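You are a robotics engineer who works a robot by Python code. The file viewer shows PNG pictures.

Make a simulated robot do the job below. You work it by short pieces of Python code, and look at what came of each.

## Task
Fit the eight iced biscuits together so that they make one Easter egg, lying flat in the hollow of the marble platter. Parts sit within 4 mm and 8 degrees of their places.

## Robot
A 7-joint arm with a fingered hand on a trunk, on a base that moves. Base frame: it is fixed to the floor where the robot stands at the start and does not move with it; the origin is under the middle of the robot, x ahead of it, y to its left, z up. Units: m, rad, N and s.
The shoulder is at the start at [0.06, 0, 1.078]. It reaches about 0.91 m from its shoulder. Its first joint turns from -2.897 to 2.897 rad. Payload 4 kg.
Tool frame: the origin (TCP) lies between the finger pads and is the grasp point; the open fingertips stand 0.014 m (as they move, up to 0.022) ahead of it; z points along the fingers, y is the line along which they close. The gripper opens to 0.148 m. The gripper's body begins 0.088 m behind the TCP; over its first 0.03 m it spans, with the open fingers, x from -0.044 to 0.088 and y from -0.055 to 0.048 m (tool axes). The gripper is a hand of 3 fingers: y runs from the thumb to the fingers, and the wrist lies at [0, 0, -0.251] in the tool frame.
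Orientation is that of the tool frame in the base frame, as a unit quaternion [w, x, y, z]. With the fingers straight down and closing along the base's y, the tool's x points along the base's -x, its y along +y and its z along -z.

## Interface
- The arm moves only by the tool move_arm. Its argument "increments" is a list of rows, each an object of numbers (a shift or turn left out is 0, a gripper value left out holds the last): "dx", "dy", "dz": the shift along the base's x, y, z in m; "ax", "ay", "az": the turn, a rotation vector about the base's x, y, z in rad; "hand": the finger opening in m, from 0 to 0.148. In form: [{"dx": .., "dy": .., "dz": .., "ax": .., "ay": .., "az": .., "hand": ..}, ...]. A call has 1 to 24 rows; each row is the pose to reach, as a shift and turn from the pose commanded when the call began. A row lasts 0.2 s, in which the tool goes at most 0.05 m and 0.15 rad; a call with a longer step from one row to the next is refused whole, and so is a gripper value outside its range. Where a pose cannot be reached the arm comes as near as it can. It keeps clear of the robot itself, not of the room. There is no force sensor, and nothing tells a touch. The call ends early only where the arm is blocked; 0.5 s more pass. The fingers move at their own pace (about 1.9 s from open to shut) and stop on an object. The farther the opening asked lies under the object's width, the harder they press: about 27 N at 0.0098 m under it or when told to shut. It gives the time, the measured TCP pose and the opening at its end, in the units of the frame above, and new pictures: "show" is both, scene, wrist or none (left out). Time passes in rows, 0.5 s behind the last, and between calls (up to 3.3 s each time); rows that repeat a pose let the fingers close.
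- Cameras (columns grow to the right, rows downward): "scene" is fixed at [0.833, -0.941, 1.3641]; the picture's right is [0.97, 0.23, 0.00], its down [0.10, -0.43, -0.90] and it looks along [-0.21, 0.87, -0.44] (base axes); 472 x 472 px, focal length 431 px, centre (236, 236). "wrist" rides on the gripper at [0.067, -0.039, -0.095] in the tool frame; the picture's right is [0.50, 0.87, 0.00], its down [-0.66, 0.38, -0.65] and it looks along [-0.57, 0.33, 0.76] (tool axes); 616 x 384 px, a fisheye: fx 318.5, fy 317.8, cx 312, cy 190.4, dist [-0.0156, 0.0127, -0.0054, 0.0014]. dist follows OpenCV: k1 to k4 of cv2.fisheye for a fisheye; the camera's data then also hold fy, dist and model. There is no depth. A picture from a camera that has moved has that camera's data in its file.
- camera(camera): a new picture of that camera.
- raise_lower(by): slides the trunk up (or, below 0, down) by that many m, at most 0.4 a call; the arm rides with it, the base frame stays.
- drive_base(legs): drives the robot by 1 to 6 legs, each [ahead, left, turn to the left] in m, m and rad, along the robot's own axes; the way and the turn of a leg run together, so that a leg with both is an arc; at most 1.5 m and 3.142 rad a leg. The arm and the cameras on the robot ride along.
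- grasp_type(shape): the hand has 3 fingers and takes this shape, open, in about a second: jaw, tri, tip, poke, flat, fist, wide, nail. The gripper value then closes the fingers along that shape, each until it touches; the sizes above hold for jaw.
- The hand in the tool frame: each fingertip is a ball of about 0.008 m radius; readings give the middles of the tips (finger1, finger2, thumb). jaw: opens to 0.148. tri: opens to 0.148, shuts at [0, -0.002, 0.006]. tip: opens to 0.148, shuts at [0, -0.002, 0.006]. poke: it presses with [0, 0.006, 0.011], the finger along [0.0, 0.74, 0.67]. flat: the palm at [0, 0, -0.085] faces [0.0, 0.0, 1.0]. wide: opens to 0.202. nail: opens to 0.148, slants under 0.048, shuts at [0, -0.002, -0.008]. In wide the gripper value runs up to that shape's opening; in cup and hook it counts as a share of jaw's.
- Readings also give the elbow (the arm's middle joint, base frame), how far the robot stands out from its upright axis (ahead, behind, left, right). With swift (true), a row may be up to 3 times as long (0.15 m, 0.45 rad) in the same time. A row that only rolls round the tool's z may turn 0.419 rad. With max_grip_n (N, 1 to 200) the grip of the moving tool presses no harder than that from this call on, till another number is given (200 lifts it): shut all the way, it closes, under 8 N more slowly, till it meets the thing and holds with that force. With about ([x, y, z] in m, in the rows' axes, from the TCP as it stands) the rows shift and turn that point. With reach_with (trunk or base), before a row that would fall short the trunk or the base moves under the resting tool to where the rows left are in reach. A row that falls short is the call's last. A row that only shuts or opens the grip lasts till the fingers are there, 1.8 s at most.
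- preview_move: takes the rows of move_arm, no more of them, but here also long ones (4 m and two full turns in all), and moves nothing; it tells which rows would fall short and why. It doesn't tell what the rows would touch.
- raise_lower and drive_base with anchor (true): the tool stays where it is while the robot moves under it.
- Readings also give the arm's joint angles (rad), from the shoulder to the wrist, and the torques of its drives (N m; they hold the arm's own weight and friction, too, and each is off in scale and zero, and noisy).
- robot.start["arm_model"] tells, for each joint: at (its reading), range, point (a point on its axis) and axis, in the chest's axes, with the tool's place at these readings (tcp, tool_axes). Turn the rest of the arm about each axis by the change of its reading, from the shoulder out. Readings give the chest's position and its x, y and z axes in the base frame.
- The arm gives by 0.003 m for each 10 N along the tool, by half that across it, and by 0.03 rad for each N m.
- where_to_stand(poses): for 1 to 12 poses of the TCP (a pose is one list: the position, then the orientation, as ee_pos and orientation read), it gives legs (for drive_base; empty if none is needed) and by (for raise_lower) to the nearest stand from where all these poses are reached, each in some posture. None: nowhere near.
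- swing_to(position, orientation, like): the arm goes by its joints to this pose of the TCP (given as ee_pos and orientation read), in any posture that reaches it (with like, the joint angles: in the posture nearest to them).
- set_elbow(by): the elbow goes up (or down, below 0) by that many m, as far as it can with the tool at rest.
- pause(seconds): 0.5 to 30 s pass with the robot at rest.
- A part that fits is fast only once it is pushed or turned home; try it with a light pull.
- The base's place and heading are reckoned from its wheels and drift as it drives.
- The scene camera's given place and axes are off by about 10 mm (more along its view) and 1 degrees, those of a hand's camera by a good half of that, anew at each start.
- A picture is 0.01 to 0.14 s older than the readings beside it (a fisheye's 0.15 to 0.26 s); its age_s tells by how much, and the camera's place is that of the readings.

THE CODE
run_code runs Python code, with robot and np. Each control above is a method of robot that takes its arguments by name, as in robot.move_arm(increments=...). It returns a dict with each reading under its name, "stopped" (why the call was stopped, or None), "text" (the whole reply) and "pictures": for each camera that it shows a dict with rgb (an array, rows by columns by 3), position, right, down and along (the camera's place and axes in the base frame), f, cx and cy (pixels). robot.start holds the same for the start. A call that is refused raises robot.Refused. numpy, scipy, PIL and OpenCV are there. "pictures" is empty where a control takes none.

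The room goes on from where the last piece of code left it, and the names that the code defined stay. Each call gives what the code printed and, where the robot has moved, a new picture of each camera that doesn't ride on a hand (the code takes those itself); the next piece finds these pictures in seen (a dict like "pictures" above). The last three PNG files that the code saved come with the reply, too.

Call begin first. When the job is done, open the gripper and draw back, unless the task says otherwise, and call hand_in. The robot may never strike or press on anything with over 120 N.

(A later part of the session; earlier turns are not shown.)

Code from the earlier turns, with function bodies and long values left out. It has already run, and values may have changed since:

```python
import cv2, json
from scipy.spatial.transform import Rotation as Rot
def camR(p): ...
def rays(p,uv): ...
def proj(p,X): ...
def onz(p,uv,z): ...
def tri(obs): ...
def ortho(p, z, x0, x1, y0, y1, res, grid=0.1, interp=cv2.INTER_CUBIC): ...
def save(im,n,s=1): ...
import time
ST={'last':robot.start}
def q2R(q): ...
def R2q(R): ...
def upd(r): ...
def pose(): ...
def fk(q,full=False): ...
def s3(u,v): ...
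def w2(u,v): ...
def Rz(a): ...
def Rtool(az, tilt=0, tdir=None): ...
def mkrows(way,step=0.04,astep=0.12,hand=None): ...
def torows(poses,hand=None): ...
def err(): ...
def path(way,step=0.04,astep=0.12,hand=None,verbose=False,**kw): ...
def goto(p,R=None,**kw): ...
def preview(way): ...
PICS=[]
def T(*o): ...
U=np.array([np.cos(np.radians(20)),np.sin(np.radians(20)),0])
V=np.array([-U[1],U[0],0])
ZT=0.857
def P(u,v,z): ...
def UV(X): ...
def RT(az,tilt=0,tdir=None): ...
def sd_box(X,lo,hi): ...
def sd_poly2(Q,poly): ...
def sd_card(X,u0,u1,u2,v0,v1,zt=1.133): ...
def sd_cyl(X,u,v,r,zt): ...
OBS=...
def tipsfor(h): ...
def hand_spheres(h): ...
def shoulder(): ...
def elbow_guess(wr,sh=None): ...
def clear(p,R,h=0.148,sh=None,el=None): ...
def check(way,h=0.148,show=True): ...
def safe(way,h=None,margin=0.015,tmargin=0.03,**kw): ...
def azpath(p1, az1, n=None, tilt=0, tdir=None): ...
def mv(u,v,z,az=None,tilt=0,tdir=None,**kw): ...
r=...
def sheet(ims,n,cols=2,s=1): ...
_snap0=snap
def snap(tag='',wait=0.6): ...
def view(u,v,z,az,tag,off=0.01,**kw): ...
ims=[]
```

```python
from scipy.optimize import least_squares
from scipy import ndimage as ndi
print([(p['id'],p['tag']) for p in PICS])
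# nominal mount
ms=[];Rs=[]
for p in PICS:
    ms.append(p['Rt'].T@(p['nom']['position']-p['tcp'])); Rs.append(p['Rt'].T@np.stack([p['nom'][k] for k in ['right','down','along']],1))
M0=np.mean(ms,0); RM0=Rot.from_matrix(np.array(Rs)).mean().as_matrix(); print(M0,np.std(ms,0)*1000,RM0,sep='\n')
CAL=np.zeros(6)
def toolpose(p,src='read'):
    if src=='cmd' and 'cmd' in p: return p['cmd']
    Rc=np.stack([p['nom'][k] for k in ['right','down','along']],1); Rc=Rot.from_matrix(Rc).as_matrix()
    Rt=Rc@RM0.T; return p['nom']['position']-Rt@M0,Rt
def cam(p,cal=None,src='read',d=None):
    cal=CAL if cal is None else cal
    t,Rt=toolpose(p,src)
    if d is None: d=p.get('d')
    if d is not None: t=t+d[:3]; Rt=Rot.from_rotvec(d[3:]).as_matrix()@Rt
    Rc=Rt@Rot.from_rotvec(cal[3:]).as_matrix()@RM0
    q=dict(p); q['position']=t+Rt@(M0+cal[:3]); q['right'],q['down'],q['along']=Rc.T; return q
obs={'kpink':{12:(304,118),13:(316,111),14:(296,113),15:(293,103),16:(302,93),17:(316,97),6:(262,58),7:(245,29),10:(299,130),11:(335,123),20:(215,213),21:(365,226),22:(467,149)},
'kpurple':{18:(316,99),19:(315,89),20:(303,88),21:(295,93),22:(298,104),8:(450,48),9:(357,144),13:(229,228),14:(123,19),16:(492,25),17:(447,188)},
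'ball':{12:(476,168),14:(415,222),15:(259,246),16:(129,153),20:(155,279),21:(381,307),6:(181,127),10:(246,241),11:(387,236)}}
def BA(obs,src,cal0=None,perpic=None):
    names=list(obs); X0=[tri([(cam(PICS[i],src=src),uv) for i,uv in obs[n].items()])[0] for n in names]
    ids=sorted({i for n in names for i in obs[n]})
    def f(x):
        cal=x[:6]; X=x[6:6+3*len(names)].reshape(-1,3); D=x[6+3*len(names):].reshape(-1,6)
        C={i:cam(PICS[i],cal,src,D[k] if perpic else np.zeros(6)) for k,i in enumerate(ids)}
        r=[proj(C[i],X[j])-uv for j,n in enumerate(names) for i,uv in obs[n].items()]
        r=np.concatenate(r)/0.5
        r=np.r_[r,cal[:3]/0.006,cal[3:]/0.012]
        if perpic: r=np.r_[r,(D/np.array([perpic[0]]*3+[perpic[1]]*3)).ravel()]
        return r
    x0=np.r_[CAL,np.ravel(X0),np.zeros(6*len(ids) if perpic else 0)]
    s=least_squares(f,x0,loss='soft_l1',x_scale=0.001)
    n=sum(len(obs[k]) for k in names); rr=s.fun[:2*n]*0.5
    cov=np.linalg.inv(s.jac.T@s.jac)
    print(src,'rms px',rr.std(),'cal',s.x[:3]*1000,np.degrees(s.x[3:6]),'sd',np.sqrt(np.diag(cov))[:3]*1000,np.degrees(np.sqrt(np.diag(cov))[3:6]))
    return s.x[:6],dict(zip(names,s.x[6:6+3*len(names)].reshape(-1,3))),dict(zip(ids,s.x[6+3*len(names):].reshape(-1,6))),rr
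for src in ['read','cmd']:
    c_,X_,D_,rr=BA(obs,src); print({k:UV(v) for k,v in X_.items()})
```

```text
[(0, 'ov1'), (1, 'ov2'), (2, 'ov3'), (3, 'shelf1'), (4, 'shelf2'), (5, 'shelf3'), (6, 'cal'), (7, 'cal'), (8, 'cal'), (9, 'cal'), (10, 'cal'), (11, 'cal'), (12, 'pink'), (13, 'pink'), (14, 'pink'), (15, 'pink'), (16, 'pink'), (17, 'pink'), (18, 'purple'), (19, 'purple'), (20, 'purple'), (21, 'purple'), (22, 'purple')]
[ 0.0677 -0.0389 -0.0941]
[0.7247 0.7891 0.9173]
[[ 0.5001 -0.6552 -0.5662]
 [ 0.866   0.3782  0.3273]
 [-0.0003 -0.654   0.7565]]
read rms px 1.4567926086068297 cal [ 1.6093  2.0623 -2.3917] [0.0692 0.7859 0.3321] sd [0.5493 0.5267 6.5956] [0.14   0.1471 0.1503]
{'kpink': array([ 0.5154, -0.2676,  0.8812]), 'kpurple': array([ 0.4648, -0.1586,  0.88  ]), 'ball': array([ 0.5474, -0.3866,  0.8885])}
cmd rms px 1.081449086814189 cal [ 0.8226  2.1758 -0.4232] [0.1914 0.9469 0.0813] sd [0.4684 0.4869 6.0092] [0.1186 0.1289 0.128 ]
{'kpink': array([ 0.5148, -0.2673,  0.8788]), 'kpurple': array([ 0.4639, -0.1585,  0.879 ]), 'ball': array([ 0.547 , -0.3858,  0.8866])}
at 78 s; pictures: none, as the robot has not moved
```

```python
def aim(u,v,z,az,tilt,dist,tdir=None,up=8):
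    # pose at which the camera sees (u,v,z) 'up' degrees above picture centre
    R=RT(az,tilt,tdir); d=R@RM0@np.array([0,-np.sin(np.radians(up)),np.cos(np.radians(up))])
    return P(u,v,z)-d*dist-R@M0,R
def mvp(p,R,az,via=None,**kw):
    way=[]
    if abs(az-ST['az'])>70:
        way=azpath(p,az)[:-1]
    r=safe(way+[(p,R)],**kw); ST['az']=az; return r
ims=[]
mv(0.5,-0.24,1.0,-150)
for az,tilt,td,dist in [(-180,30,None,0.27),(-100,30,None,0.27),(-90,25,0,0.25),(0,20,0,0.26),(0,25,None,0.27),(80,30,None,0.27)]:
    try:
        p_,R_=aim(0.515,-0.25,0.866,az,tilt,dist,td)
        print(UV(p_),end=' ')
        mvp(p_,R_,az,tmargin=0.035); ims.append(snap('tilt')['rgb'])
    except RuntimeError as e: print(az,e)
    print(az,*err(),ST['last']['joint angles'])
sheet(ims,'a.png')
def crop(p,uv,h=60,s=5):
    M=np.array([[s,0,-(uv[0]-h)*s+(s-1)/2],[0,s,-(uv[1]-h)*s+(s-1)/2]],float)
    return cv2.warpAffine(p['rgb'],M,(2*h*s,2*h*s),flags=cv2.INTER_CUBIC)
sheet([crop(PICS[12],(305,100),64),crop(PICS[16],(298,84),64),crop(PICS[18],(312,92),64),crop(PICS[21],(305,82),64)],'b.png')
```

```text
[ 0.5078 -0.2497  1.0151] OFF [-0.7304  1.7903 -4.3406] [-4.1622  6.078   7.0519] t: 80.9
ee_pos: [0.5619, -0.0592, 1.0108]
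orientation: [-0.084, 0.98, -0.022, 0.179]
grip_width: 0.148
shape: tip
fingertips: [[0.0704, 0.0407, 0.0055], [-0.0719, 0.0406, 0.0054], [0.0005, -0.0821, 0.0062]]
joint angles: [0.014, -0.016, -0.11, 2.56, 0.347, 0.218, 1.51]
joint torques: [-0.4, -5.82, 0.29, -5.15, -0.01, -0.44, 0.03]
elbow: [0.2671, -0.1463, 1.4891]
out of reach, approached as far as the arm can: row 6 (row 6: joint 4 at its end (1 is at the shoulder); short by 0.001 m and 0.07 rad)
joints allow a turn about the tool's z of: [1.396, -4.538]
trunk travel left (down, up): [-0.588, 0.002]
robot x, y, heading: [0.1797, -0.1726, 0.341]
stands out: [0.461, 0.336, 0.327, 0.267]
chest position: [0.1801, -0.1713, 1.1537]
chest axes: [[0.9418, 0.3362, -0.0001], [-0.3362, 0.9418, 0.0], [0.0001, 0.0001, 1.0]]
-180 move fell short
-180 [0. 0. 0.] [0. 0. 0.] [0.014, -0.016, -0.11, 2.56, 0.347, 0.218, 1.51]
[ 0.5135 -0.257   1.0151] -100 [-1.1371 -0.7211  1.2594] [-0.2376  0.0629 -0.1244] [0.293, 0.288, -0.175, 2.196, 0.688, 0.958, -0.262]
[ 0.4658 -0.1925  0.971 ] OFF [ 28.782  -17.8355  18.1316] [ 8.7653 12.696  -1.1181] t: 85.2
ee_pos: [0.5323, -0.0394, 0.9891]
orientation: [-0.051, 0.775, 0.607, 0.166]
grip_width: 0.148
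shape: tip
fingertips: [[0.0704, 0.0407, 0.0055], [-0.0719, 0.0406, 0.0054], [0.0005, -0.0821, 0.0062]]
joint angles: [0.115, 0.058, -0.059, 2.56, 0.754, 0.367, -0.276]
joint torques: [-0.49, -6.21, 0.36, -4.45, 0.22, -0.06, 0.02]
elbow: [0.2912, -0.1413, 1.4885]
out of reach, approached as far as the arm can: row 4 (row 4: joint 4 at its end (1 is at the shoulder); short by 0.007 m and 0.052 rad)
joints allow a turn about the tool's z of: [3.316, -2.793]
trunk travel left (down, up): [-0.588, 0.002]
robot x, y, heading: [0.1797, -0.1726, 0.341]
stands out: [0.461, 0.336, 0.327, 0.267]
chest position: [0.1802, -0.1714, 1.1532]
chest axes: [[0.9418, 0.3362, 0.0], [-0.3362, 0.9418, 0.0], [0.0, 0.0, 1.0]]
-90 move fell short
-90 [0. 0. 0.] [0. 0. 0.] [0.115, 0.058, -0.059, 2.56, 0.754, 0.367, -0.276]
[ 0.4133 -0.2503  0.9613] OFF [23.2108 21.4962 12.5893] [  1.084   15.2918 -37.017 ] t: 87.6
ee_pos: [0.4972, -0.0723, 0.9739]
orientation: [0.042, 0.402, 0.914, 0.017]
grip_width: 0.148
shape: tip
fingertips: [[0.0704, 0.0407, 0.0055], [-0.0719, 0.0406, 0.0054], [0.0005, -0.0821, 0.0062]]
joint angles: [-0.021, 0.066, -0.042, 2.56, -0.061, 0.431, -0.367]
joint torques: [-0.22, -6.22, -0.16, -4.34, 0.01, 0.02, 0.03]
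elbow: [0.2915, -0.1318, 1.4866]
out of reach, approached as far as the arm can: row 10 (row 10: joint 4 at its end (1 is at the shoulder); short by 0.007 m and 0.122 rad)
joints allow a turn about the tool's z of: [3.491, -2.618]
trunk travel left (down, up): [-0.588, 0.002]
robot x, y, heading: [0.1797, -0.1726, 0.341]
stands out: [0.41, 0.336, 0.327, 0.267]
chest position: [0.1803, -0.1713, 1.1532]
chest axes: [[0.9418, 0.3362, -0.0001], [-0.3362, 0.9418, 0.0], [0.0001, 0.0001, 1.0]]
0 move fell short
0 [0. 0. 0.] [0. 0. 0.] [-0.021, 0.066, -0.042, 2.56, -0.061, 0.431, -0.367]
[ 0.5091 -0.2503  1.0152] 0 [-1.5229  0.4303 -0.2971] [ 0.1779  0.2047 -0.048 ] [0.108, 0.468, 0.066, 1.859, -0.049, 1.255, -1.07]
[ 0.5165 -0.243   1.0151] 80 [-0.0564  0.1867 -1.0406] [ 0.0757  0.1302 -0.5132] [-0.065, 0.358, 0.248, 2.101, -0.634, 1.061, -1.714]
at 95 s; pictures: scene, a.png, b.png
```

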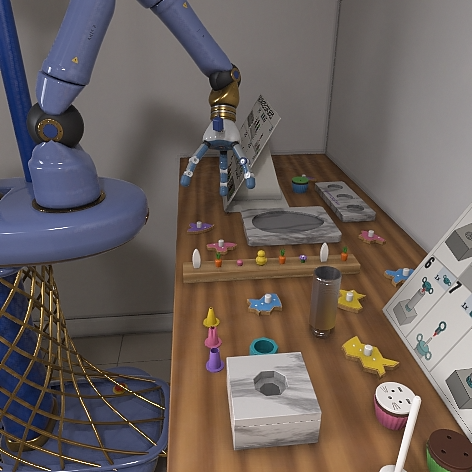

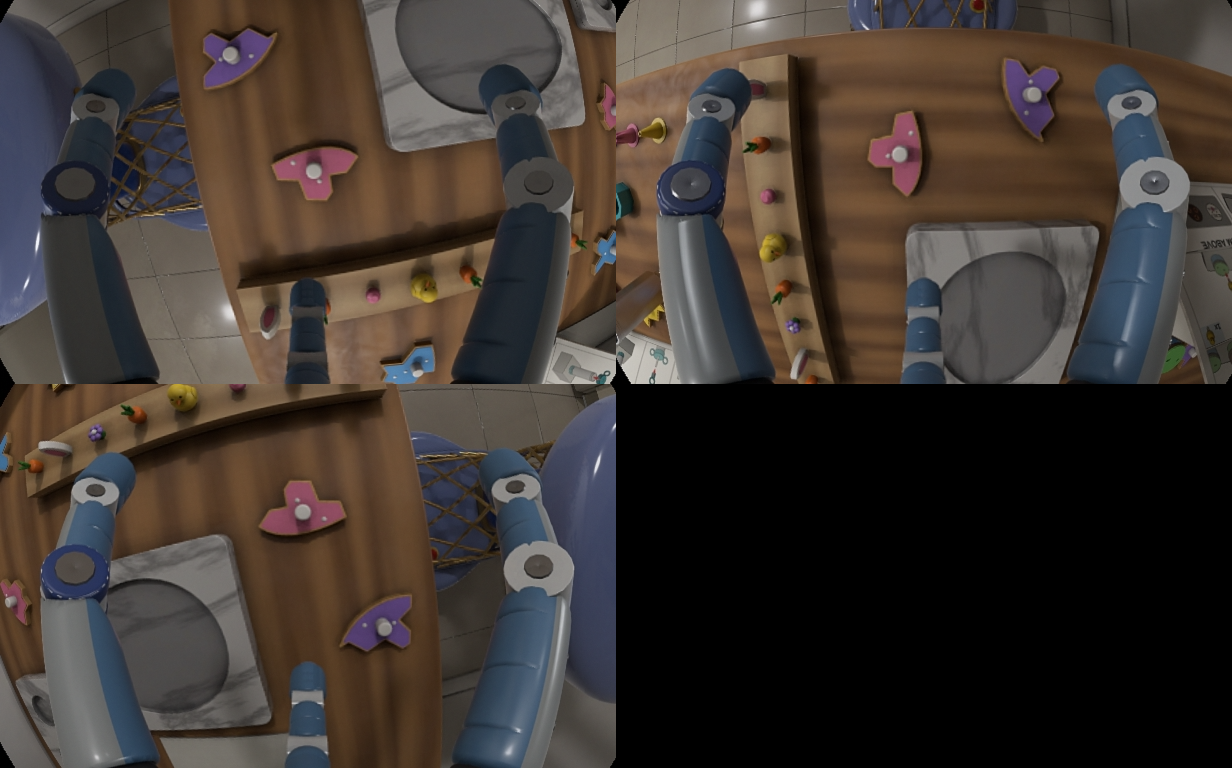

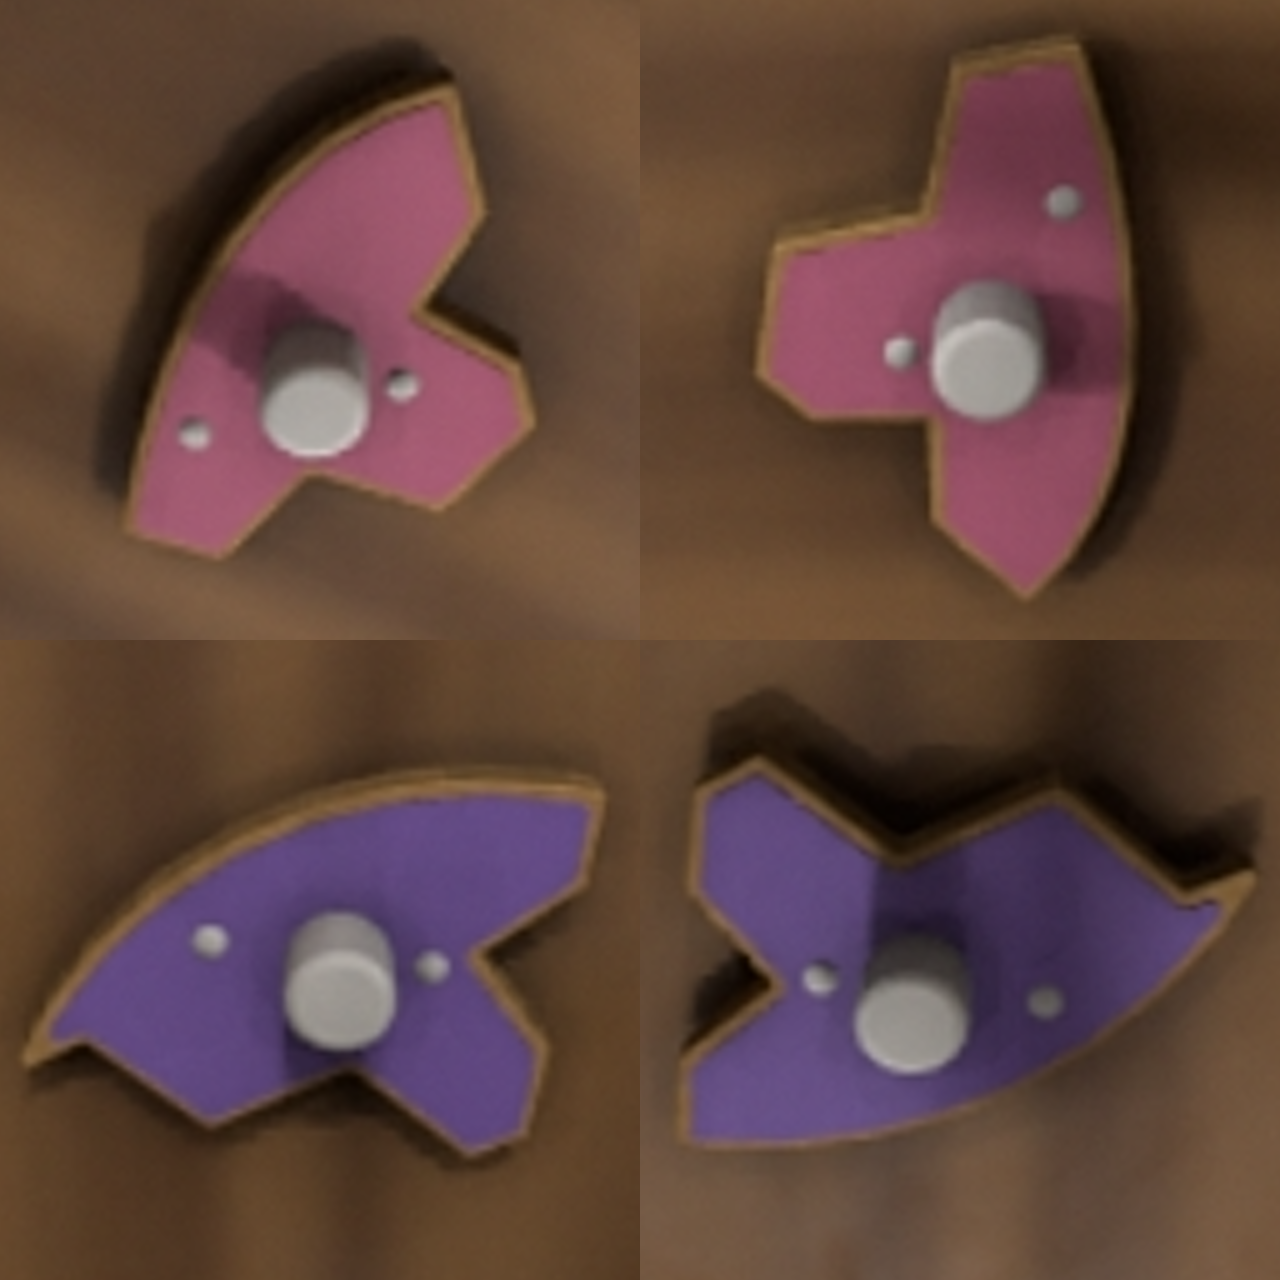

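```python
q=np.array([0,0,0,2.56,0,0,0.]); _,_,pts,_=fk(q,True); print('Lmin',np.linalg.norm(pts[5]-pts[1]))
_clear0=clear
def clear(p,R,h=0.148,sh=None,el=None):
    o=_clear0(p,R,h,sh,el); L=0.66-o['reach']; o['reach']=min(o['reach'],L-0.262); return o
obs['kpink'].update({23:(313,171),24:(283,154),25:(302,128)})
obs['kpurple'].update({23:(230,56),24:(416,94),25:(384,245)})
obs['ball'].update({23:(373,296),24:(151,196)})
for src in ['read','cmd']:
    c_,X_,D_,rr=BA(obs,src,perpic=(0.0007,0.002)); print({k:UV(v) for k,v in X_.items()})
CAL=c_
def orthoUV(p,z,u,v,half,res=0.0002,interp=cv2.INTER_CUBIC,img=None):
    # picture: up=+u, left=+v
    hu,hv=(half,half) if np.isscalar(half) else half
    nu,nv=int(round(2*hu/res)),int(round(2*hv/res))
    us=u+hu-res*(np.arange(nu)+.5); vs=v+hv-res*(np.arange(nv)+.5)
    uu,vv=np.meshgrid(us,vs,indexing='ij'); X=uu[...,None]*U+vv[...,None]*V; X[...,2]=z
    uv=proj(p,X).astype(np.float32)
    return cv2.remap(np.ascontiguousarray(p['rgb'] if img is None else img),uv[...,0],uv[...,1],interp)
out=[]
for nm,ids in [('kpink',[12,13,14,15,16,17,23,24,25]),('kpurple',[18,19,20,21,22,23,24,25])]:
    k=UV(X_[nm])
    for z in [0.863,0.866,0.869]:
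        out.append(np.mean([orthoUV(cam(PICS[i],src='cmd',d=D_[i]),z,k[0],k[1],0.05) for i in ids],0).astype(np.uint8))
sheet(out,'a.png',3)
```

```text
Lmin 0.25947228188365123
read rms px 0.4369448519900404 cal [ 0.4415  1.2675 -2.7255] [ 0.0946  1.1074 -0.0316] sd [0.8129 0.6517 1.5374] [0.1621 0.2062 0.2329]
{'kpink': array([ 0.5155, -0.2683,  0.88  ]), 'kpurple': array([ 0.4644, -0.1593,  0.8805]), 'ball': array([ 0.5487, -0.388 ,  0.8862])}
cmd rms px 0.43218316165257514 cal [ 0.2568  1.3006 -2.7017] [ 0.0677  1.1226 -0.2034] sd [0.7996 0.6898 1.6711] [0.1658 0.206  0.2428]
{'kpink': array([ 0.5152, -0.2676,  0.8805]), 'kpurple': array([ 0.4638, -0.1588,  0.8809]), 'ball': array([ 0.5485, -0.3868,  0.8871])}
at 95 s; pictures: a.png
```

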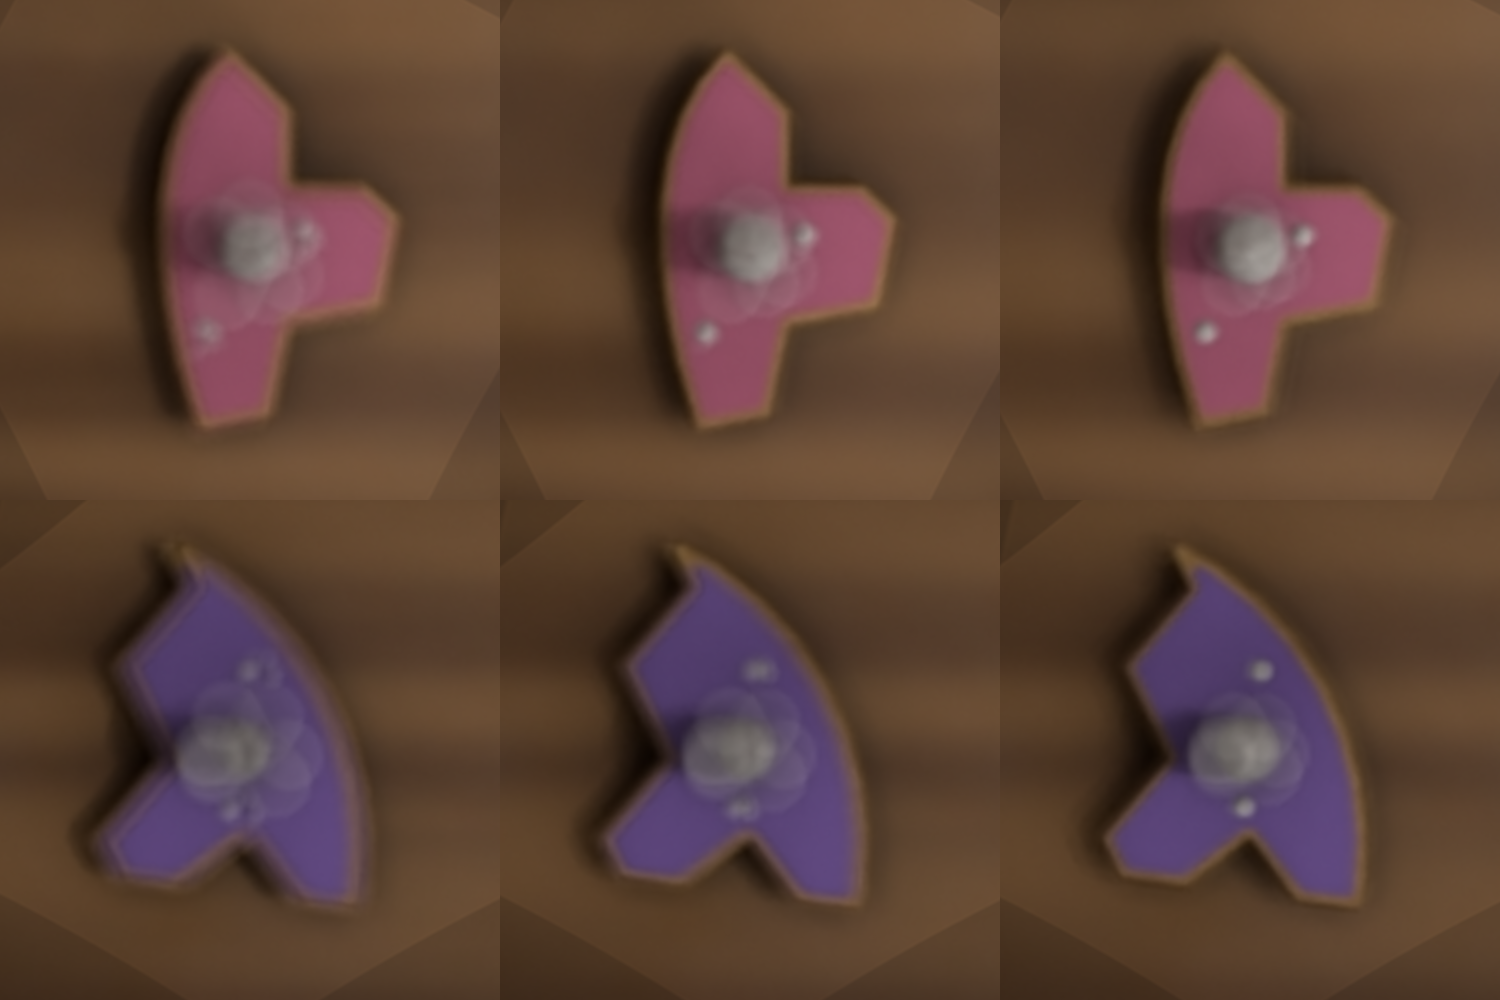

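```python
def score(p,col):
    key='sc_'+col
    src=PICS[p['id']]
    if key not in src:
        im=p['rgb'].astype(np.float32); R,G,B=im[...,0],im[...,1],im[...,2]; S=R+G+B+10
        src[key]={'pink':(R+B-2*G)/S,'purple':(R+B-2*G)/S,'blue':(B-R)/S,'yellow':(2*G-R-B)/S}[col]
    return src[key]
RIM={'pink':0.0,'purple':0.0,'blue':-0.24,'yellow':0.0}
LEV={'pink':0.28,'purple':0.28,'blue':0.27,'yellow':0.22}
# mask of the open fingers
FM=np.zeros((384,616),np.uint8)
for pl in [[(74,95),(88,74),(112,66),(130,76),(138,92),(130,112),(118,130),(112,160),(111,225),(128,270),(160,384),(55,384),(38,210),(38,180),(56,160),(70,122)],
           [(477,88),(484,68),(504,62),(526,72),(545,98),(545,118),(560,155),(576,175),(572,280),(555,384),(450,384),(470,300),(495,225),(505,205),(500,175),(492,130)],
           [(288,295),(296,280),(310,276),(322,282),(328,298),(331,384),(284,384)]]:
    cv2.fillPoly(FM,[np.array(pl,np.int32)],1)
FM=cv2.dilate(FM,np.ones((7,7),np.uint8))
def W3(uv,z):
    uv=np.array(uv,float); X=uv[...,0:1]*U+uv[...,1:2]*V; X[...,2]=z; return X
def dense(poly,step=0.001,end=0.0012):
    poly=np.array(poly); pts=[];ns=[];ix=[]
    area=np.sum(poly[:,0]*np.roll(poly[:,1],-1)-poly[:,1]*np.roll(poly[:,0],-1)); sg=np.sign(area)
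    n=len(poly)
    for i in range(n):
        a,b=poly[i],poly[(i+1)%n]; e=b-a; L=np.linalg.norm(e); e=e/L
        en=min(end,L*0.35)
        for t in np.linspace(en,L-en,max(2,int((L-2*en)/step)+1)):
            pts.append(a+e*t); ns.append(sg*np.array([e[1],-e[0]])); ix.append(i)
    return np.array(pts),np.array(ns),np.array(ix)
def samp(img,uv): 
    return ndi.map_coordinates(img,[uv[...,1],uv[...,0]],order=1,mode='nearest')
def knobmask(c,base,axis=np.array([0,0,1.]),r=0.0068,h=0.0125):
    a=np.linspace(0,2*np.pi,24,endpoint=False); e1=np.cross(axis,[0.3,1,0.1]);e1/=np.linalg.norm(e1);e2=np.cross(axis,e1)
    ring=base+r*(np.cos(a)[:,None]*e1+np.sin(a)[:,None]*e2)
    uv=proj(c,np.vstack([ring,ring+axis*h])); m=np.zeros((384,616),np.uint8)
    cv2.fillConvexPoly(m,cv2.convexHull(np.round(uv).astype(np.int32)),1); return cv2.dilate(m,np.ones((3,3),np.uint8))
def edges3(c,X,N,col,mask,rng=0.002):
    s=np.linspace(-rng-0.0008,rng+0.0008,57)
    uv=proj(c,X[:,None,:]+N[:,None,:]*s[None,:,None]); pr=samp(score(c,col),uv); mk=samp(mask.astype(np.float32),uv)
    inb=(uv[...,0]>2)&(uv[...,0]<613)&(uv[...,1]>2)&(uv[...,1]<381)
    out=[];idx=[]
    for i in range(len(X)):
        th=(LEV[col]+RIM[col])/2; f=pr[i]
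        ks=np.where((f[:-1]>=th)&(f[1:]<th))[0]
        if not len(ks): continue
        k=ks[np.argmin(abs(s[ks]))]
        if abs(s[k])>rng: continue
        w=abs(s-s[k])<0.0009
        if mk[i][w].max()>0 or not inb[i][w].all(): continue
        if f[w].max()<th+0.25*(LEV[col]-RIM[col]): continue
        t=(f[k]-th)/(f[k]-f[k+1]); out.append(uv[i,k]*(1-t)+uv[i,k+1]*t); idx.append(i)
    return np.array(out).reshape(-1,2),np.array(idx,int)
def edges(c,poly,z,col,knob,rng=0.002,mask=None):
    pts,ns,ix=dense(poly); m=(FM if mask is None else mask)|knobmask(c,W3(knob,z))
    uv,idx=edges3(c,W3(pts,z),W3(ns,0),col,m,rng); return uv,ix[idx]
def px2uv(pix,k,half=0.05,res=0.0002,org=(0,0)):
    pix=np.array(pix,float)-org; return np.stack([k[0]+half-res*(pix[:,1]+.5),k[1]+half-res*(pix[:,0]+.5)],1)
PC={}
k=UV(X_['kpink'])
PC['pink']=dict(col='pink',knob=k[:2],poly=px2uv([(1227,60),(1282,114),(1281,193),(1360,193),(1386,219),(1372,300),(1279,318),(1263,408),(1201,420),(1184,368),(1172,305),(1168,240),(1171,180),(1181,135),(1201,93)],k,org=(1000,0)))
k=UV(X_['kpurple'])
PC['purple']=dict(col='purple',knob=k[:2],poly=px2uv([(1195,568),(1197,590),(1134,667),(1175,758),(1112,840),(1127,870),(1186,877),(1250,826),(1303,891),(1354,897),(1358,835),(1351,775),(1329,710),(1297,657),(1251,606)],k,org=(1000,500)))
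for i,d in D_.items(): PICS[i]['d']=d
ZI=0.8685
def polyres(Q,poly,ix):
    a=poly[ix]; b=poly[(ix+1)%len(poly)]; e=b-a; e=e/np.linalg.norm(e,axis=1,keepdims=True)
    return (Q[:,0]-a[:,0])*e[:,1]-(Q[:,1]-a[:,1])*e[:,0]
def gsd(c,X): return np.linalg.norm(X-c['position'])/318
def BA2(views,obs={},fitcal=True,fitz=True,rng=0.002,sp=0.0007,sr=0.002,src='cmd',zi=None):
    global CAL
    zi=ZI if zi is None else zi
    names=list(views); E=[]
    for n in names:
        pc=PC[n]
        for i in views[n]:
            c=cam(PICS[i],src=src); uv,ix=edges(c,pc['poly'],zi,pc['col'],pc['knob'],rng)
            if len(uv)>15: E.append((n,i,uv,ix,gsd(c,W3(pc['knob'],zi))))
    on=list(obs); XO=[tri([(cam(PICS[i],src=src),uv) for i,uv in obs[n].items()])[0] for n in on]
    ids=sorted({e[1] for e in E}|{i for n in on for i in obs[n]})
    p0={n:PC[n]['poly'].copy() for n in names}
    def unpack(x):
        cal=x[:6] if fitcal else CAL; z=x[6] if fitz else zi; k=7; pl={}
        for n in names: m=p0[n].size; pl[n]=x[k:k+m].reshape(-1,2); k+=m
        X=x[k:k+3*len(on)].reshape(-1,3); k+=3*len(on)
        return cal,z,pl,X,x[k:].reshape(-1,6)
    def f(x,split=False):
        cal,z,pl,X,D=unpack(x); C={i:cam(PICS[i],cal,src,D[k]) for k,i in enumerate(ids)}
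        r=[polyres(UV(onz(C[i],uv,z))[:,:2],pl[n],ix)/(g*0.6) for n,i,uv,ix,g in E]
        if split: return r
        r+=[(proj(C[i],X[j])-uv)/0.7 for j,n in enumerate(on) for i,uv in obs[n].items()]
        r+=[x[:3]/0.006,x[3:6]/0.012,[(x[6]-zi)/0.01],(D/np.array([sp]*3+[sr]*3)).ravel()]
        r+=[(pl[n]-p0[n]).ravel()/0.003 for n in names]
        return np.concatenate(r)
    x0=np.concatenate([CAL,[zi]]+[p0[n].ravel() for n in names]+[np.ravel(XO)]+[PICS[i].get('d',np.zeros(6)) for i in ids])
    s=least_squares(f,x0,loss='soft_l1',f_scale=1.5,x_scale=0.001,max_nfev=15)
    cal,z,pl,X,D=unpack(s.x)
    if fitcal: CAL=cal.copy()
    for n in names: PC[n]['poly']=pl[n].copy()
    for k,i in enumerate(ids): PICS[i]['d']=D[k].copy()
    r=f(s.x,True)
    print('z',round(z,5),'cal',cal[:3]*1000,np.degrees(cal[3:]),'rms px',np.round([np.std(a)*0.6 for a in r],2),'d rms',D[:,:3].std(0)*1000,np.degrees(D[:,3:].std(0)))
    return z,dict(zip(on,X))
views={'pink':[6,7,10,11,12,13,14,15,16,17,20,21,23,24,25],'purple':[8,9,13,18,19,20,21,22,23,24,25]}
t0=time.time()
for it in range(2):
    ZI,X2=BA2(views,obs); print({k:UV(v) for k,v in X2.items()},time.time()-t0)
print(np.array([np.r_[i,PICS[i]['d'][:3]*1000,np.degrees(PICS[i]['d'][3:])] for i in range(6,26)]))
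```

```text
z 0.86963 cal [ 0.5503  1.8413 -1.4768] [ 0.0091  0.8307 -0.1149] rms px [0.54 0.12 0.15 0.14 0.18 0.15 0.13 0.16 0.19 0.16 0.13 0.11 0.13 0.12 0.12 0.14 0.15 0.14 0.18 0.14 0.16 0.19 0.12 0.13 0.11] d rms [0.9705 0.4893 0.55  ] [0.0428 0.032  0.1072]
{'kpink': array([ 0.5153, -0.2677,  0.8816]), 'kpurple': array([ 0.4642, -0.1589,  0.8813]), 'ball': array([ 0.5479, -0.3859,  0.8888])} 23.655630350112915
z 0.86989 cal [ 0.4238  2.1259 -1.4972] [ 0.0334  0.8565 -0.0379] rms px [0.11 0.13 0.15 0.13 0.14 0.13 0.13 0.15 0.17 0.18 0.14 0.11 0.14 0.12 0.12 0.14 0.13 0.13 0.18 0.15 0.16 0.19 0.11 0.12 0.11] d rms [0.9845 0.5062 0.5688] [0.0523 0.0377 0.1117]
{'kpink': array([ 0.5152, -0.2677,  0.8818]), 'kpurple': array([ 0.4644, -0.159 ,  0.8816]), 'ball': array([ 0.5477, -0.3856,  0.889 ])} 40.214996337890625
[[ 6.      0.0715 -0.5234  0.0776 -0.0463 -0.0061 -0.0237]
 [ 7.     -0.7093  0.6378  0.6395  0.0224  0.0426  0.0072]
 [ 8.     -0.5802  0.5617 -1.1197  0.0301 -0.0503  0.0221]
 [ 9.     -1.0637  0.7396 -0.2926  0.0241  0.0146  0.0318]
 [10.     -1.4523  0.1994 -0.348   0.0013  0.0387  0.0473]
 [11.     -0.4506  0.0592 -0.2128  0.0149  0.0071 -0.0414]
 [12.      0.5414  0.2224 -0.0276  0.0166  0.0017  0.0452]
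 [13.      0.6389 -0.1979 -0.0313  0.1981  0.0869  0.0994]
 [14.      0.474  -0.3109 -0.1418 -0.0276 -0.0396 -0.0532]
 [15.      0.6949 -0.2324  0.098  -0.0016 -0.0276  0.031 ]
 [16.      1.3562 -0.6694 -0.5355 -0.023   0.0302  0.0273]
 [17.      0.5042 -0.0083 -0.4239 -0.0278  0.0187 -0.0148]
 [18.      0.235  -0.2743  0.9552  0.0129  0.0069  0.0317]
 [19.      1.3647 -0.7005  0.4104 -0.0302 -0.0143 -0.0384]
 [20.     -0.0018 -0.1939  0.3544  0.0357 -0.0168 -0.0018]
 [21.      0.9424 -0.416   0.4872  0.0334  0.0111 -0.0394]
 [22.      0.1514  1.088   0.901  -0.0116 -0.0643  0.1012]
 [23.     -1.5108 -0.511   0.729  -0.0635  0.0588  0.0243]
 [24.     -2.4649  0.7922 -0.5746  0.0243  0.057  -0.0764]
 [25.     -0.7858  0.0882 -0.9675 -0.0389 -0.0221 -0.4584]]
at 95 s; pictures: none, as the robot has not moved
```

```python
ZT=0.861
ims=[]
mv(0.56,-0.22,1.02,60)
for (u,v,z,az,tilt) in [(0.69,-0.185,1.0,90,0),(0.66,-0.20,0.97,45,0),(0.65,-0.19,0.97,0,0),(0.67,-0.19,1.02,0,12),(0.70,-0.22,1.0,-60,0),(0.72,-0.2,1.0,-180,0),(0.70,-0.19,1.04,-180,25),(0.72,-0.19,1.02,-220,20)]:
    try:
        mvp(P(u,v,z),RT(az,tilt),az); ims.append(snap('platter')['rgb']); print(PICS[-1]['id'],end=' ')
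    except RuntimeError as e: print(az,e)
    print(az,*err(),ST['last']['joint angles'])
sheet(ims[:4],'a.png'); sheet(ims[4:],'b.png')
```

```text
26 90 [-1.8616  0.8492 -1.1   ] [ 0.      0.     -0.0659] [0.176, 0.672, 0.379, 1.522, -0.278, 1.002, -2.346]
27 45 [-0.1012 -0.0948  1.3   ] [-0.1033  0.3277  0.0224] [0.093, 0.623, 0.199, 1.677, -0.152, 0.862, -1.67]
28 0 [ 0.116   0.6285 -0.9   ] [ 0.1242  0.1042 -0.0983] [-0.056, 0.59, 0.024, 1.724, -0.014, 0.827, -0.969]
29 0 [ 1.2221 -1.9119 -1.3   ] [0.1646 0.246  0.0554] [-0.042, 0.719, 0.033, 1.332, -0.003, 1.302, -0.984]
30 -60 [-1.8293  0.5183 -0.5   ] [0.4508 0.2441 0.0441] [-0.162, 0.677, -0.232, 1.478, 0.182, 1.007, -0.124]
31 -180 [-0.2827  0.484  -1.1   ] [-0.1341 -0.2183 -0.2125] [-0.454, 0.82, -0.668, 1.375, 0.524, 1.121, 1.808]
32 -180 [-1.7687  1.8275 -1.4   ] [-0.0409 -0.4162 -0.2693] [-0.679, 0.466, -0.73, 1.927, 0.623, 0.475, 1.662]
33 -220 [-1.2625  1.0871 -2.5   ] [-0.365  -0.2174 -0.053 ] [-0.881, 0.826, -1.042, 1.653, 0.621, 0.801, 2.503]
at 116 s; pictures: scene, a.png, b.png
```

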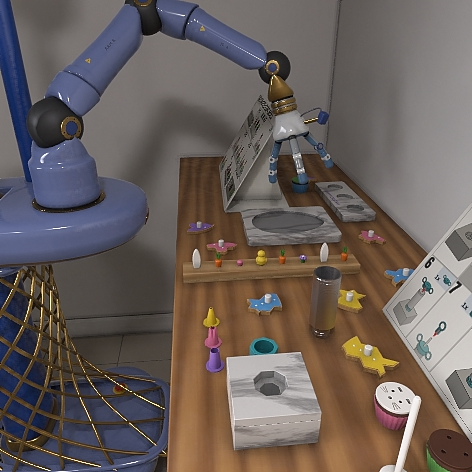

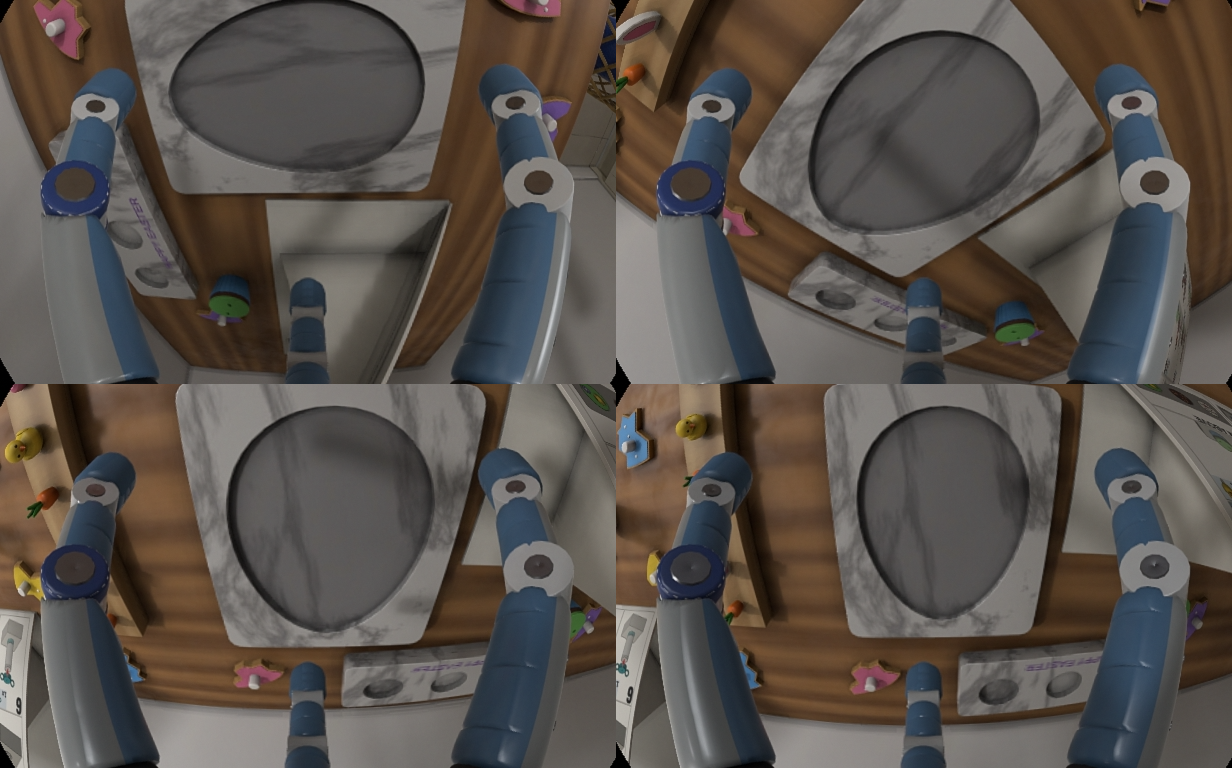

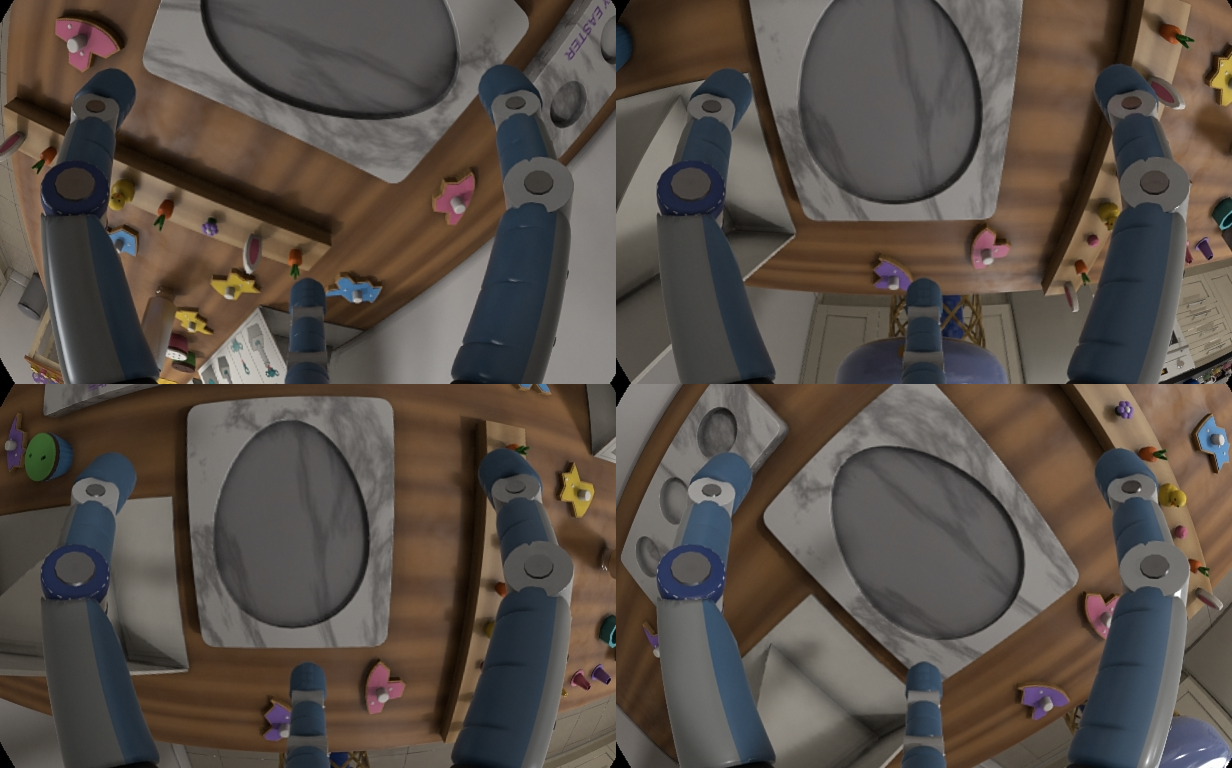

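```python
PU,PV=0.695,-0.185
pid=list(range(26,34))
def mixd(p):
    # mean of commanded and read pose as a delta on the commanded one
    t,R=p['cmd']; t2,R2=toolpose(p,'read'); t3=p['tcp']
    return np.r_[((t2+t3)/2-t-np.array(p.get('bias',[0,0,0])))*0.6,Rot.from_matrix(R2@R.T).as_rotvec()*0.5]
for i in pid: PICS[i]['d']=mixd(PICS[i])
def C(i): return cam(PICS[i],src='cmd')
def gray(p):
    s=PICS[p['id']]
    if 'g' not in s: s['g']=np.log(p['rgb'].astype(np.float32).mean(2)+5)
    return s['g']
def hp(im,m,s1=1.2,s2=10):
    m=m.astype(np.float32)
    a=cv2.GaussianBlur(im*m,(0,0),s1)/np.maximum(cv2.GaussianBlur(m,(0,0),s1),1e-3); b=cv2.GaussianBlur(im*m,(0,0),s2)/np.maximum(cv2.GaussianBlur(m,(0,0),s2),1e-3)
    return (a-b)*m
VALID=(1-FM).astype(np.float32); VALID[:3]=0;VALID[-3:]=0;VALID[:,:3]=0;VALID[:,-3:]=0
out=[]
for z in [0.882,0.888]:
    I=[orthoUV(C(i),z,PU,PV,(0.14,0.11),0.0003).astype(float) for i in pid]; Mk=[orthoUV(C(i),z,PU,PV,(0.14,0.11),0.0003,cv2.INTER_LINEAR,VALID)>0.99 for i in pid]
    out.append((1.4*np.sum([a*m[...,None] for a,m in zip(I,Mk)],0)/np.maximum(np.sum(Mk,0),1)[...,None]).clip(0,255).astype(np.uint8))
sheet(out,'a.png')
res=0.0005
uu,vv=np.meshgrid(0.14-res*(np.arange(560)+.5),0.11-res*(np.arange(440)+.5),indexing='ij')
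inner=(uu/0.085)**2+(vv/0.058)**2<1; outer=((uu/0.112)**2+(vv/0.082)**2>1)&(abs(uu)<0.115)&(abs(vv)<0.085)
for z in np.arange(0.872,0.894,0.001):
    r=[]
    for reg in [inner,outer]:
        H=[];Ms=[]
        for i in pid:
            m=(orthoUV(C(i),z,PU,PV,(0.14,0.11),res,cv2.INTER_LINEAR,VALID)>0.99)&reg
            H.append(hp(orthoUV(C(i),z,PU,PV,(0.14,0.11),res,cv2.INTER_LINEAR,gray(PICS[i])),m)); Ms.append(m)
        H=np.array(H);n=np.sum(Ms,0); 
        r.append((((H.sum(0)**2-(H**2).sum(0))/np.maximum(n-1,1)).sum())/((H**2).sum(0)*(n>1)).sum())
    print(round(z,4),np.round(r,3))
```

```text
0.872 [0.532 0.372]
0.873 [0.576 0.451]
0.874 [0.623 0.538]
0.875 [0.671 0.619]
0.876 [0.72  0.686]
0.877 [0.77  0.737]
0.878 [0.817 0.779]
0.879 [0.855 0.813]
0.88 [0.878 0.84 ]
0.881 [0.883 0.862]
0.882 [0.868 0.878]
0.883 [0.835 0.881]
0.884 [0.785 0.866]
0.885 [0.722 0.833]
0.886 [0.652 0.784]
0.887 [0.579 0.724]
0.888 [0.505 0.639]
0.889 [0.432 0.532]
0.89 [0.361 0.454]
0.891 [0.296 0.404]
0.892 [0.24  0.363]
0.893 [0.192 0.319]
0.894 [0.15 0.27]
at 116 s; pictures: a.png
```

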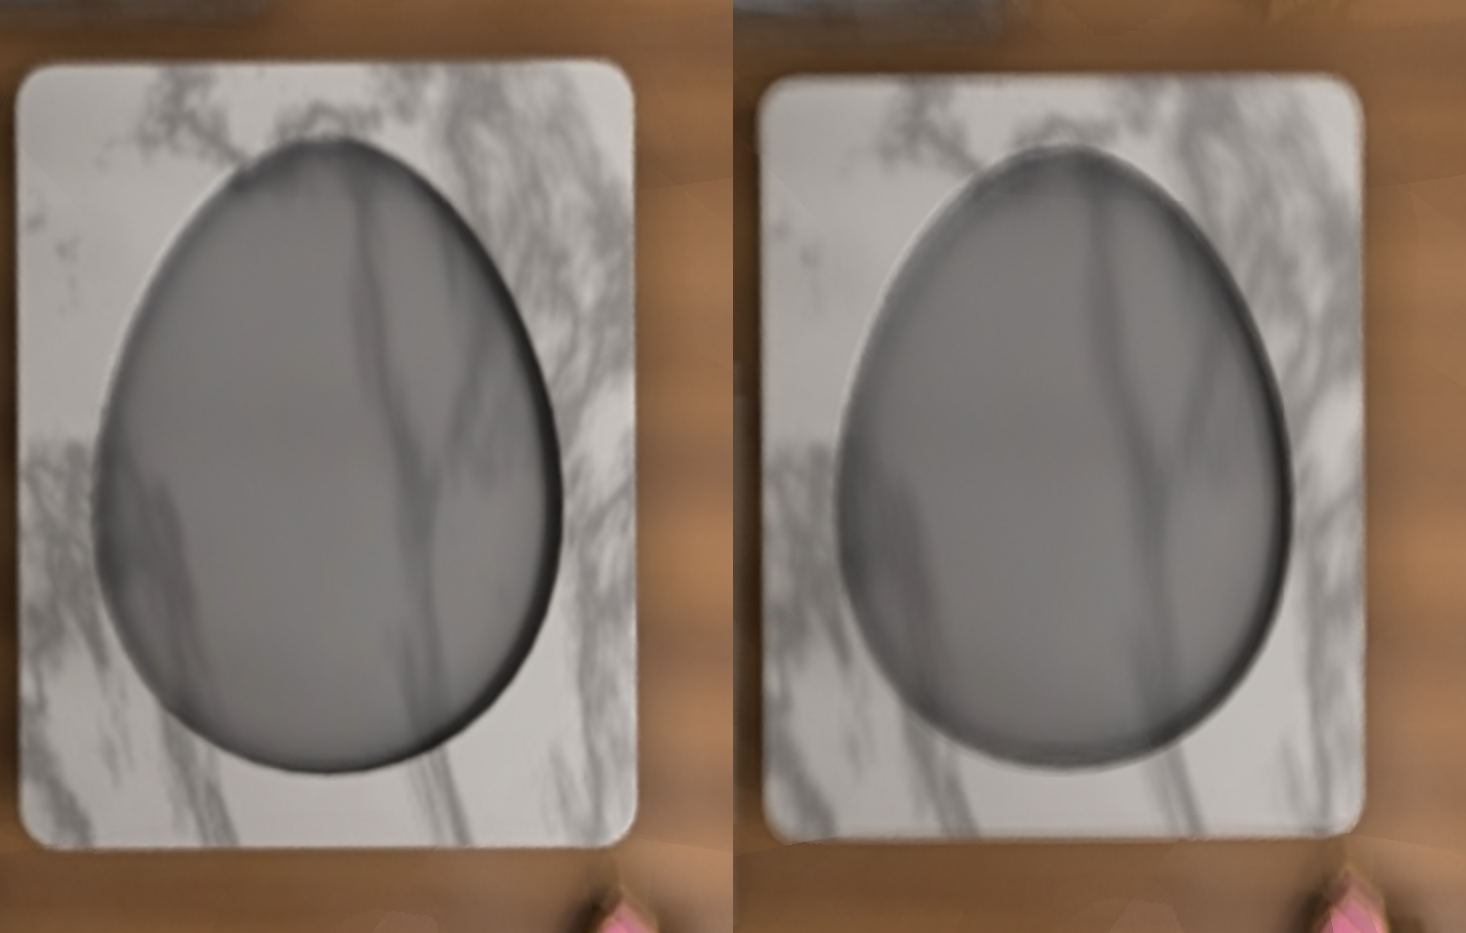

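```python
ZP=0.8828; RES=0.0005; HP=(0.125,0.10)
nu,nv=int(round(2*HP[0]/RES)),int(round(2*HP[1]/RES))
GU,GV=np.meshgrid(PU+HP[0]-RES*(np.arange(nu)+.5),PV+HP[1]-RES*(np.arange(nv)+.5),indexing='ij')
def egg0(n=180):
    t=np.linspace(0,2*np.pi,n,endpoint=False); return np.stack([0.6985+0.0953*np.cos(t),-0.1735+0.069*np.sin(t)*(1-0.16*np.cos(t))],1)
def polymask(poly,grow=0.0):
    m=np.zeros((nu,nv),np.uint8); px=np.stack([(PV+HP[1]-poly[:,1])/RES-.5,(PU+HP[0]-poly[:,0])/RES-.5],1)
    cv2.fillPoly(m,[np.round(px*16).astype(np.int32)],1,shift=4)
    if grow>0: return ndi.distance_transform_edt(m==0)*RES<=grow
    if grow<0: return ndi.distance_transform_edt(m)*RES>-grow
    return m>0
EGG=egg0()
PLAT=(GU>0.5835)&(GU<0.812)&(GV>-0.262)&(GV<-0.085)
PLAT=ndi.binary_opening(PLAT,cv2.getStructuringElement(cv2.MORPH_ELLIPSE,(41,41))>0)
RING=PLAT&~polymask(EGG,0.004)
def oP(c,img,z=None,interp=cv2.INTER_LINEAR): return orthoUV(c,ZP if z is None else z,PU,PV,HP,RES,interp,img)
def planeJ(c,t,Q):
    # shift of the back-projected point on a level plane for a tool shift/turn (about t)
    r=Q-c['position']; J=np.zeros((len(Q),3,6))
    for k in range(3):
        e=np.eye(3)[k]; J[:,:,k]=e; J[:,:,3+k]=np.cross(e,Q-t)
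    J=J-r[:,:,None]*(J[:,2:3,:]/r[:,2][:,None,None])
    return np.einsum('i,nik->nk',U,J),np.einsum('i,nik->nk',V,J)
def ringimg(c,valid,reg=None):
    m=(oP(c,valid)>0.99)&(RING if reg is None else reg); g=oP(c,gray(c),interp=cv2.INTER_CUBIC); return g,m
def align(i,refg,refm,valid=None,d0=None,sp=0.001,sr=0.002,its=6,s1s=(3,2,1.3,1.3,1.3,1.3),verbose=False):
    p=PICS[i]; valid=VALID if valid is None else valid
    d0=mixd(p) if d0 is None else d0; d=p.get('d',d0).copy()
    W=np.diag(1/np.array([sp]*3+[sr]*3)**2)
    for it in range(len(s1s)):
        c=cam(p,src='cmd',d=d); g,m=ringimg(c,valid); m&=refm; s1=s1s[it]
        a=hp(g,m,s1,max(8,3*s1)); b=hp(refg,m,s1,max(8,3*s1)); me=ndi.binary_erosion(m,iterations=2)
        if me.sum()<1500: print('too little of the platter in',i); return None
        gr,gc=np.gradient((a+b)/2); gu,gv=-gr[me]/RES,-gc[me]/RES
        Q=W3(np.stack([GU[me],GV[me]],1),ZP); Ju,Jv=planeJ(c,p['cmd'][0]+d[:3],Q)
        A=gu[:,None]*Ju+gv[:,None]*Jv; r=(a-b)[me]; sg=1.4826*np.median(abs(r))+1e-4
        w=1/(1+(r/(2.5*sg))**2)/sg**2/40
        H=A.T@(A*w[:,None])+W; d=d+np.linalg.solve(H,A.T@(r*w)-W@(d-d0))*1.1
    p['d']=d; ncc=np.corrcoef(a[me],b[me])[0,1]
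    if verbose: print(i,'d',d[:3]*1000,np.degrees(d[3:]),'ncc %.3f n %d'%(ncc,me.sum()))
    return ncc
def buildref(ids,reg=None):
    num=np.zeros((nu,nv));den=np.zeros((nu,nv))
    for i in ids:
        c=C(i); g,m=ringimg(c,VALID,PLAT if reg is None else reg)
        r=W3(np.stack([GU,GV],-1),ZP)-c['position']; L=np.linalg.norm(r,axis=-1)
        w=np.minimum(ndi.distance_transform_edt(oP(c,VALID)>0.99)/30,1)*(abs(r[...,2])/L**2)**3
        num+=w*(g-g[m].mean()); den+=w
    return (num/np.maximum(den,1e-9)).astype(np.float32),den>0
for rnd in range(3):
    REFG,REFM=buildref(pid)
    for i in pid: align(i,REFG,REFM,verbose=rnd==2)
REFG,REFM=buildref(pid)
inner=polymask(EGG,-0.012)
for z in np.arange(0.873,0.8865,0.001):
    r=[]
    for reg in [inner,RING]:
        H=[];Ms=[]
        for i in pid:
            m=(oP(C(i),VALID,z)>0.99)&reg; H.append(hp(oP(C(i),gray(PICS[i]),z),m,1.5,8)); Ms.append(m)
        H=np.array(H);n=np.sum(Ms,0); r.append((((H.sum(0)**2-(H**2).sum(0))/np.maximum(n-1,1)).sum())/((H**2).sum(0)*(n>1)).sum())
    print(round(z,4),np.round(r,3))
im=np.repeat((np.exp(REFG)*130).clip(0,255).astype(np.uint8)[...,None],3,2); im[RING&~ndi.binary_erosion(RING)]=(255,0,0); save(im,'a.png',2.5)
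```

```text
26 d [-0.6934 -0.2377 -0.7469] [ 0.1671  0.2039 -0.0229] ncc 0.985 n 50567
27 d [-0.1767 -0.2111 -0.0818] [0.095  0.2534 0.1307] ncc 0.991 n 58905
28 d [-0.4438 -0.4109 -0.7562] [ 0.1941 -0.026   0.0965] ncc 0.986 n 61108
29 d [-0.1184 -0.6863 -0.3156] [0.2152 0.2359 0.1332] ncc 0.994 n 62969
30 d [-0.4427 -0.2151 -0.8952] [ 0.1284  0.1374 -0.0102] ncc 0.993 n 39921
31 d [-0.4985  0.6999 -0.7385] [-0.1849 -0.0011 -0.1314] ncc 0.993 n 46444
32 d [-0.7796  0.7617 -0.2747] [ 0.0914 -0.1241 -0.1497] ncc 0.995 n 64818
33 d [ 0.1407  0.3082 -1.4028] [-0.1472  0.0326 -0.0143] ncc 0.995 n 60892
0.873 [0.819 0.243]
0.874 [0.869 0.263]
0.875 [0.907 0.291]
0.876 [0.931 0.345]
0.877 [0.934 0.452]
0.878 [0.918 0.613]
0.879 [0.883 0.752]
0.88 [0.835 0.846]
0.881 [0.778 0.919]
0.882 [0.717 0.966]
0.883 [0.655 0.978]
0.884 [0.594 0.949]
0.885 [0.537 0.871]
0.886 [0.484 0.675]
at 116 s; pictures: a.png
```

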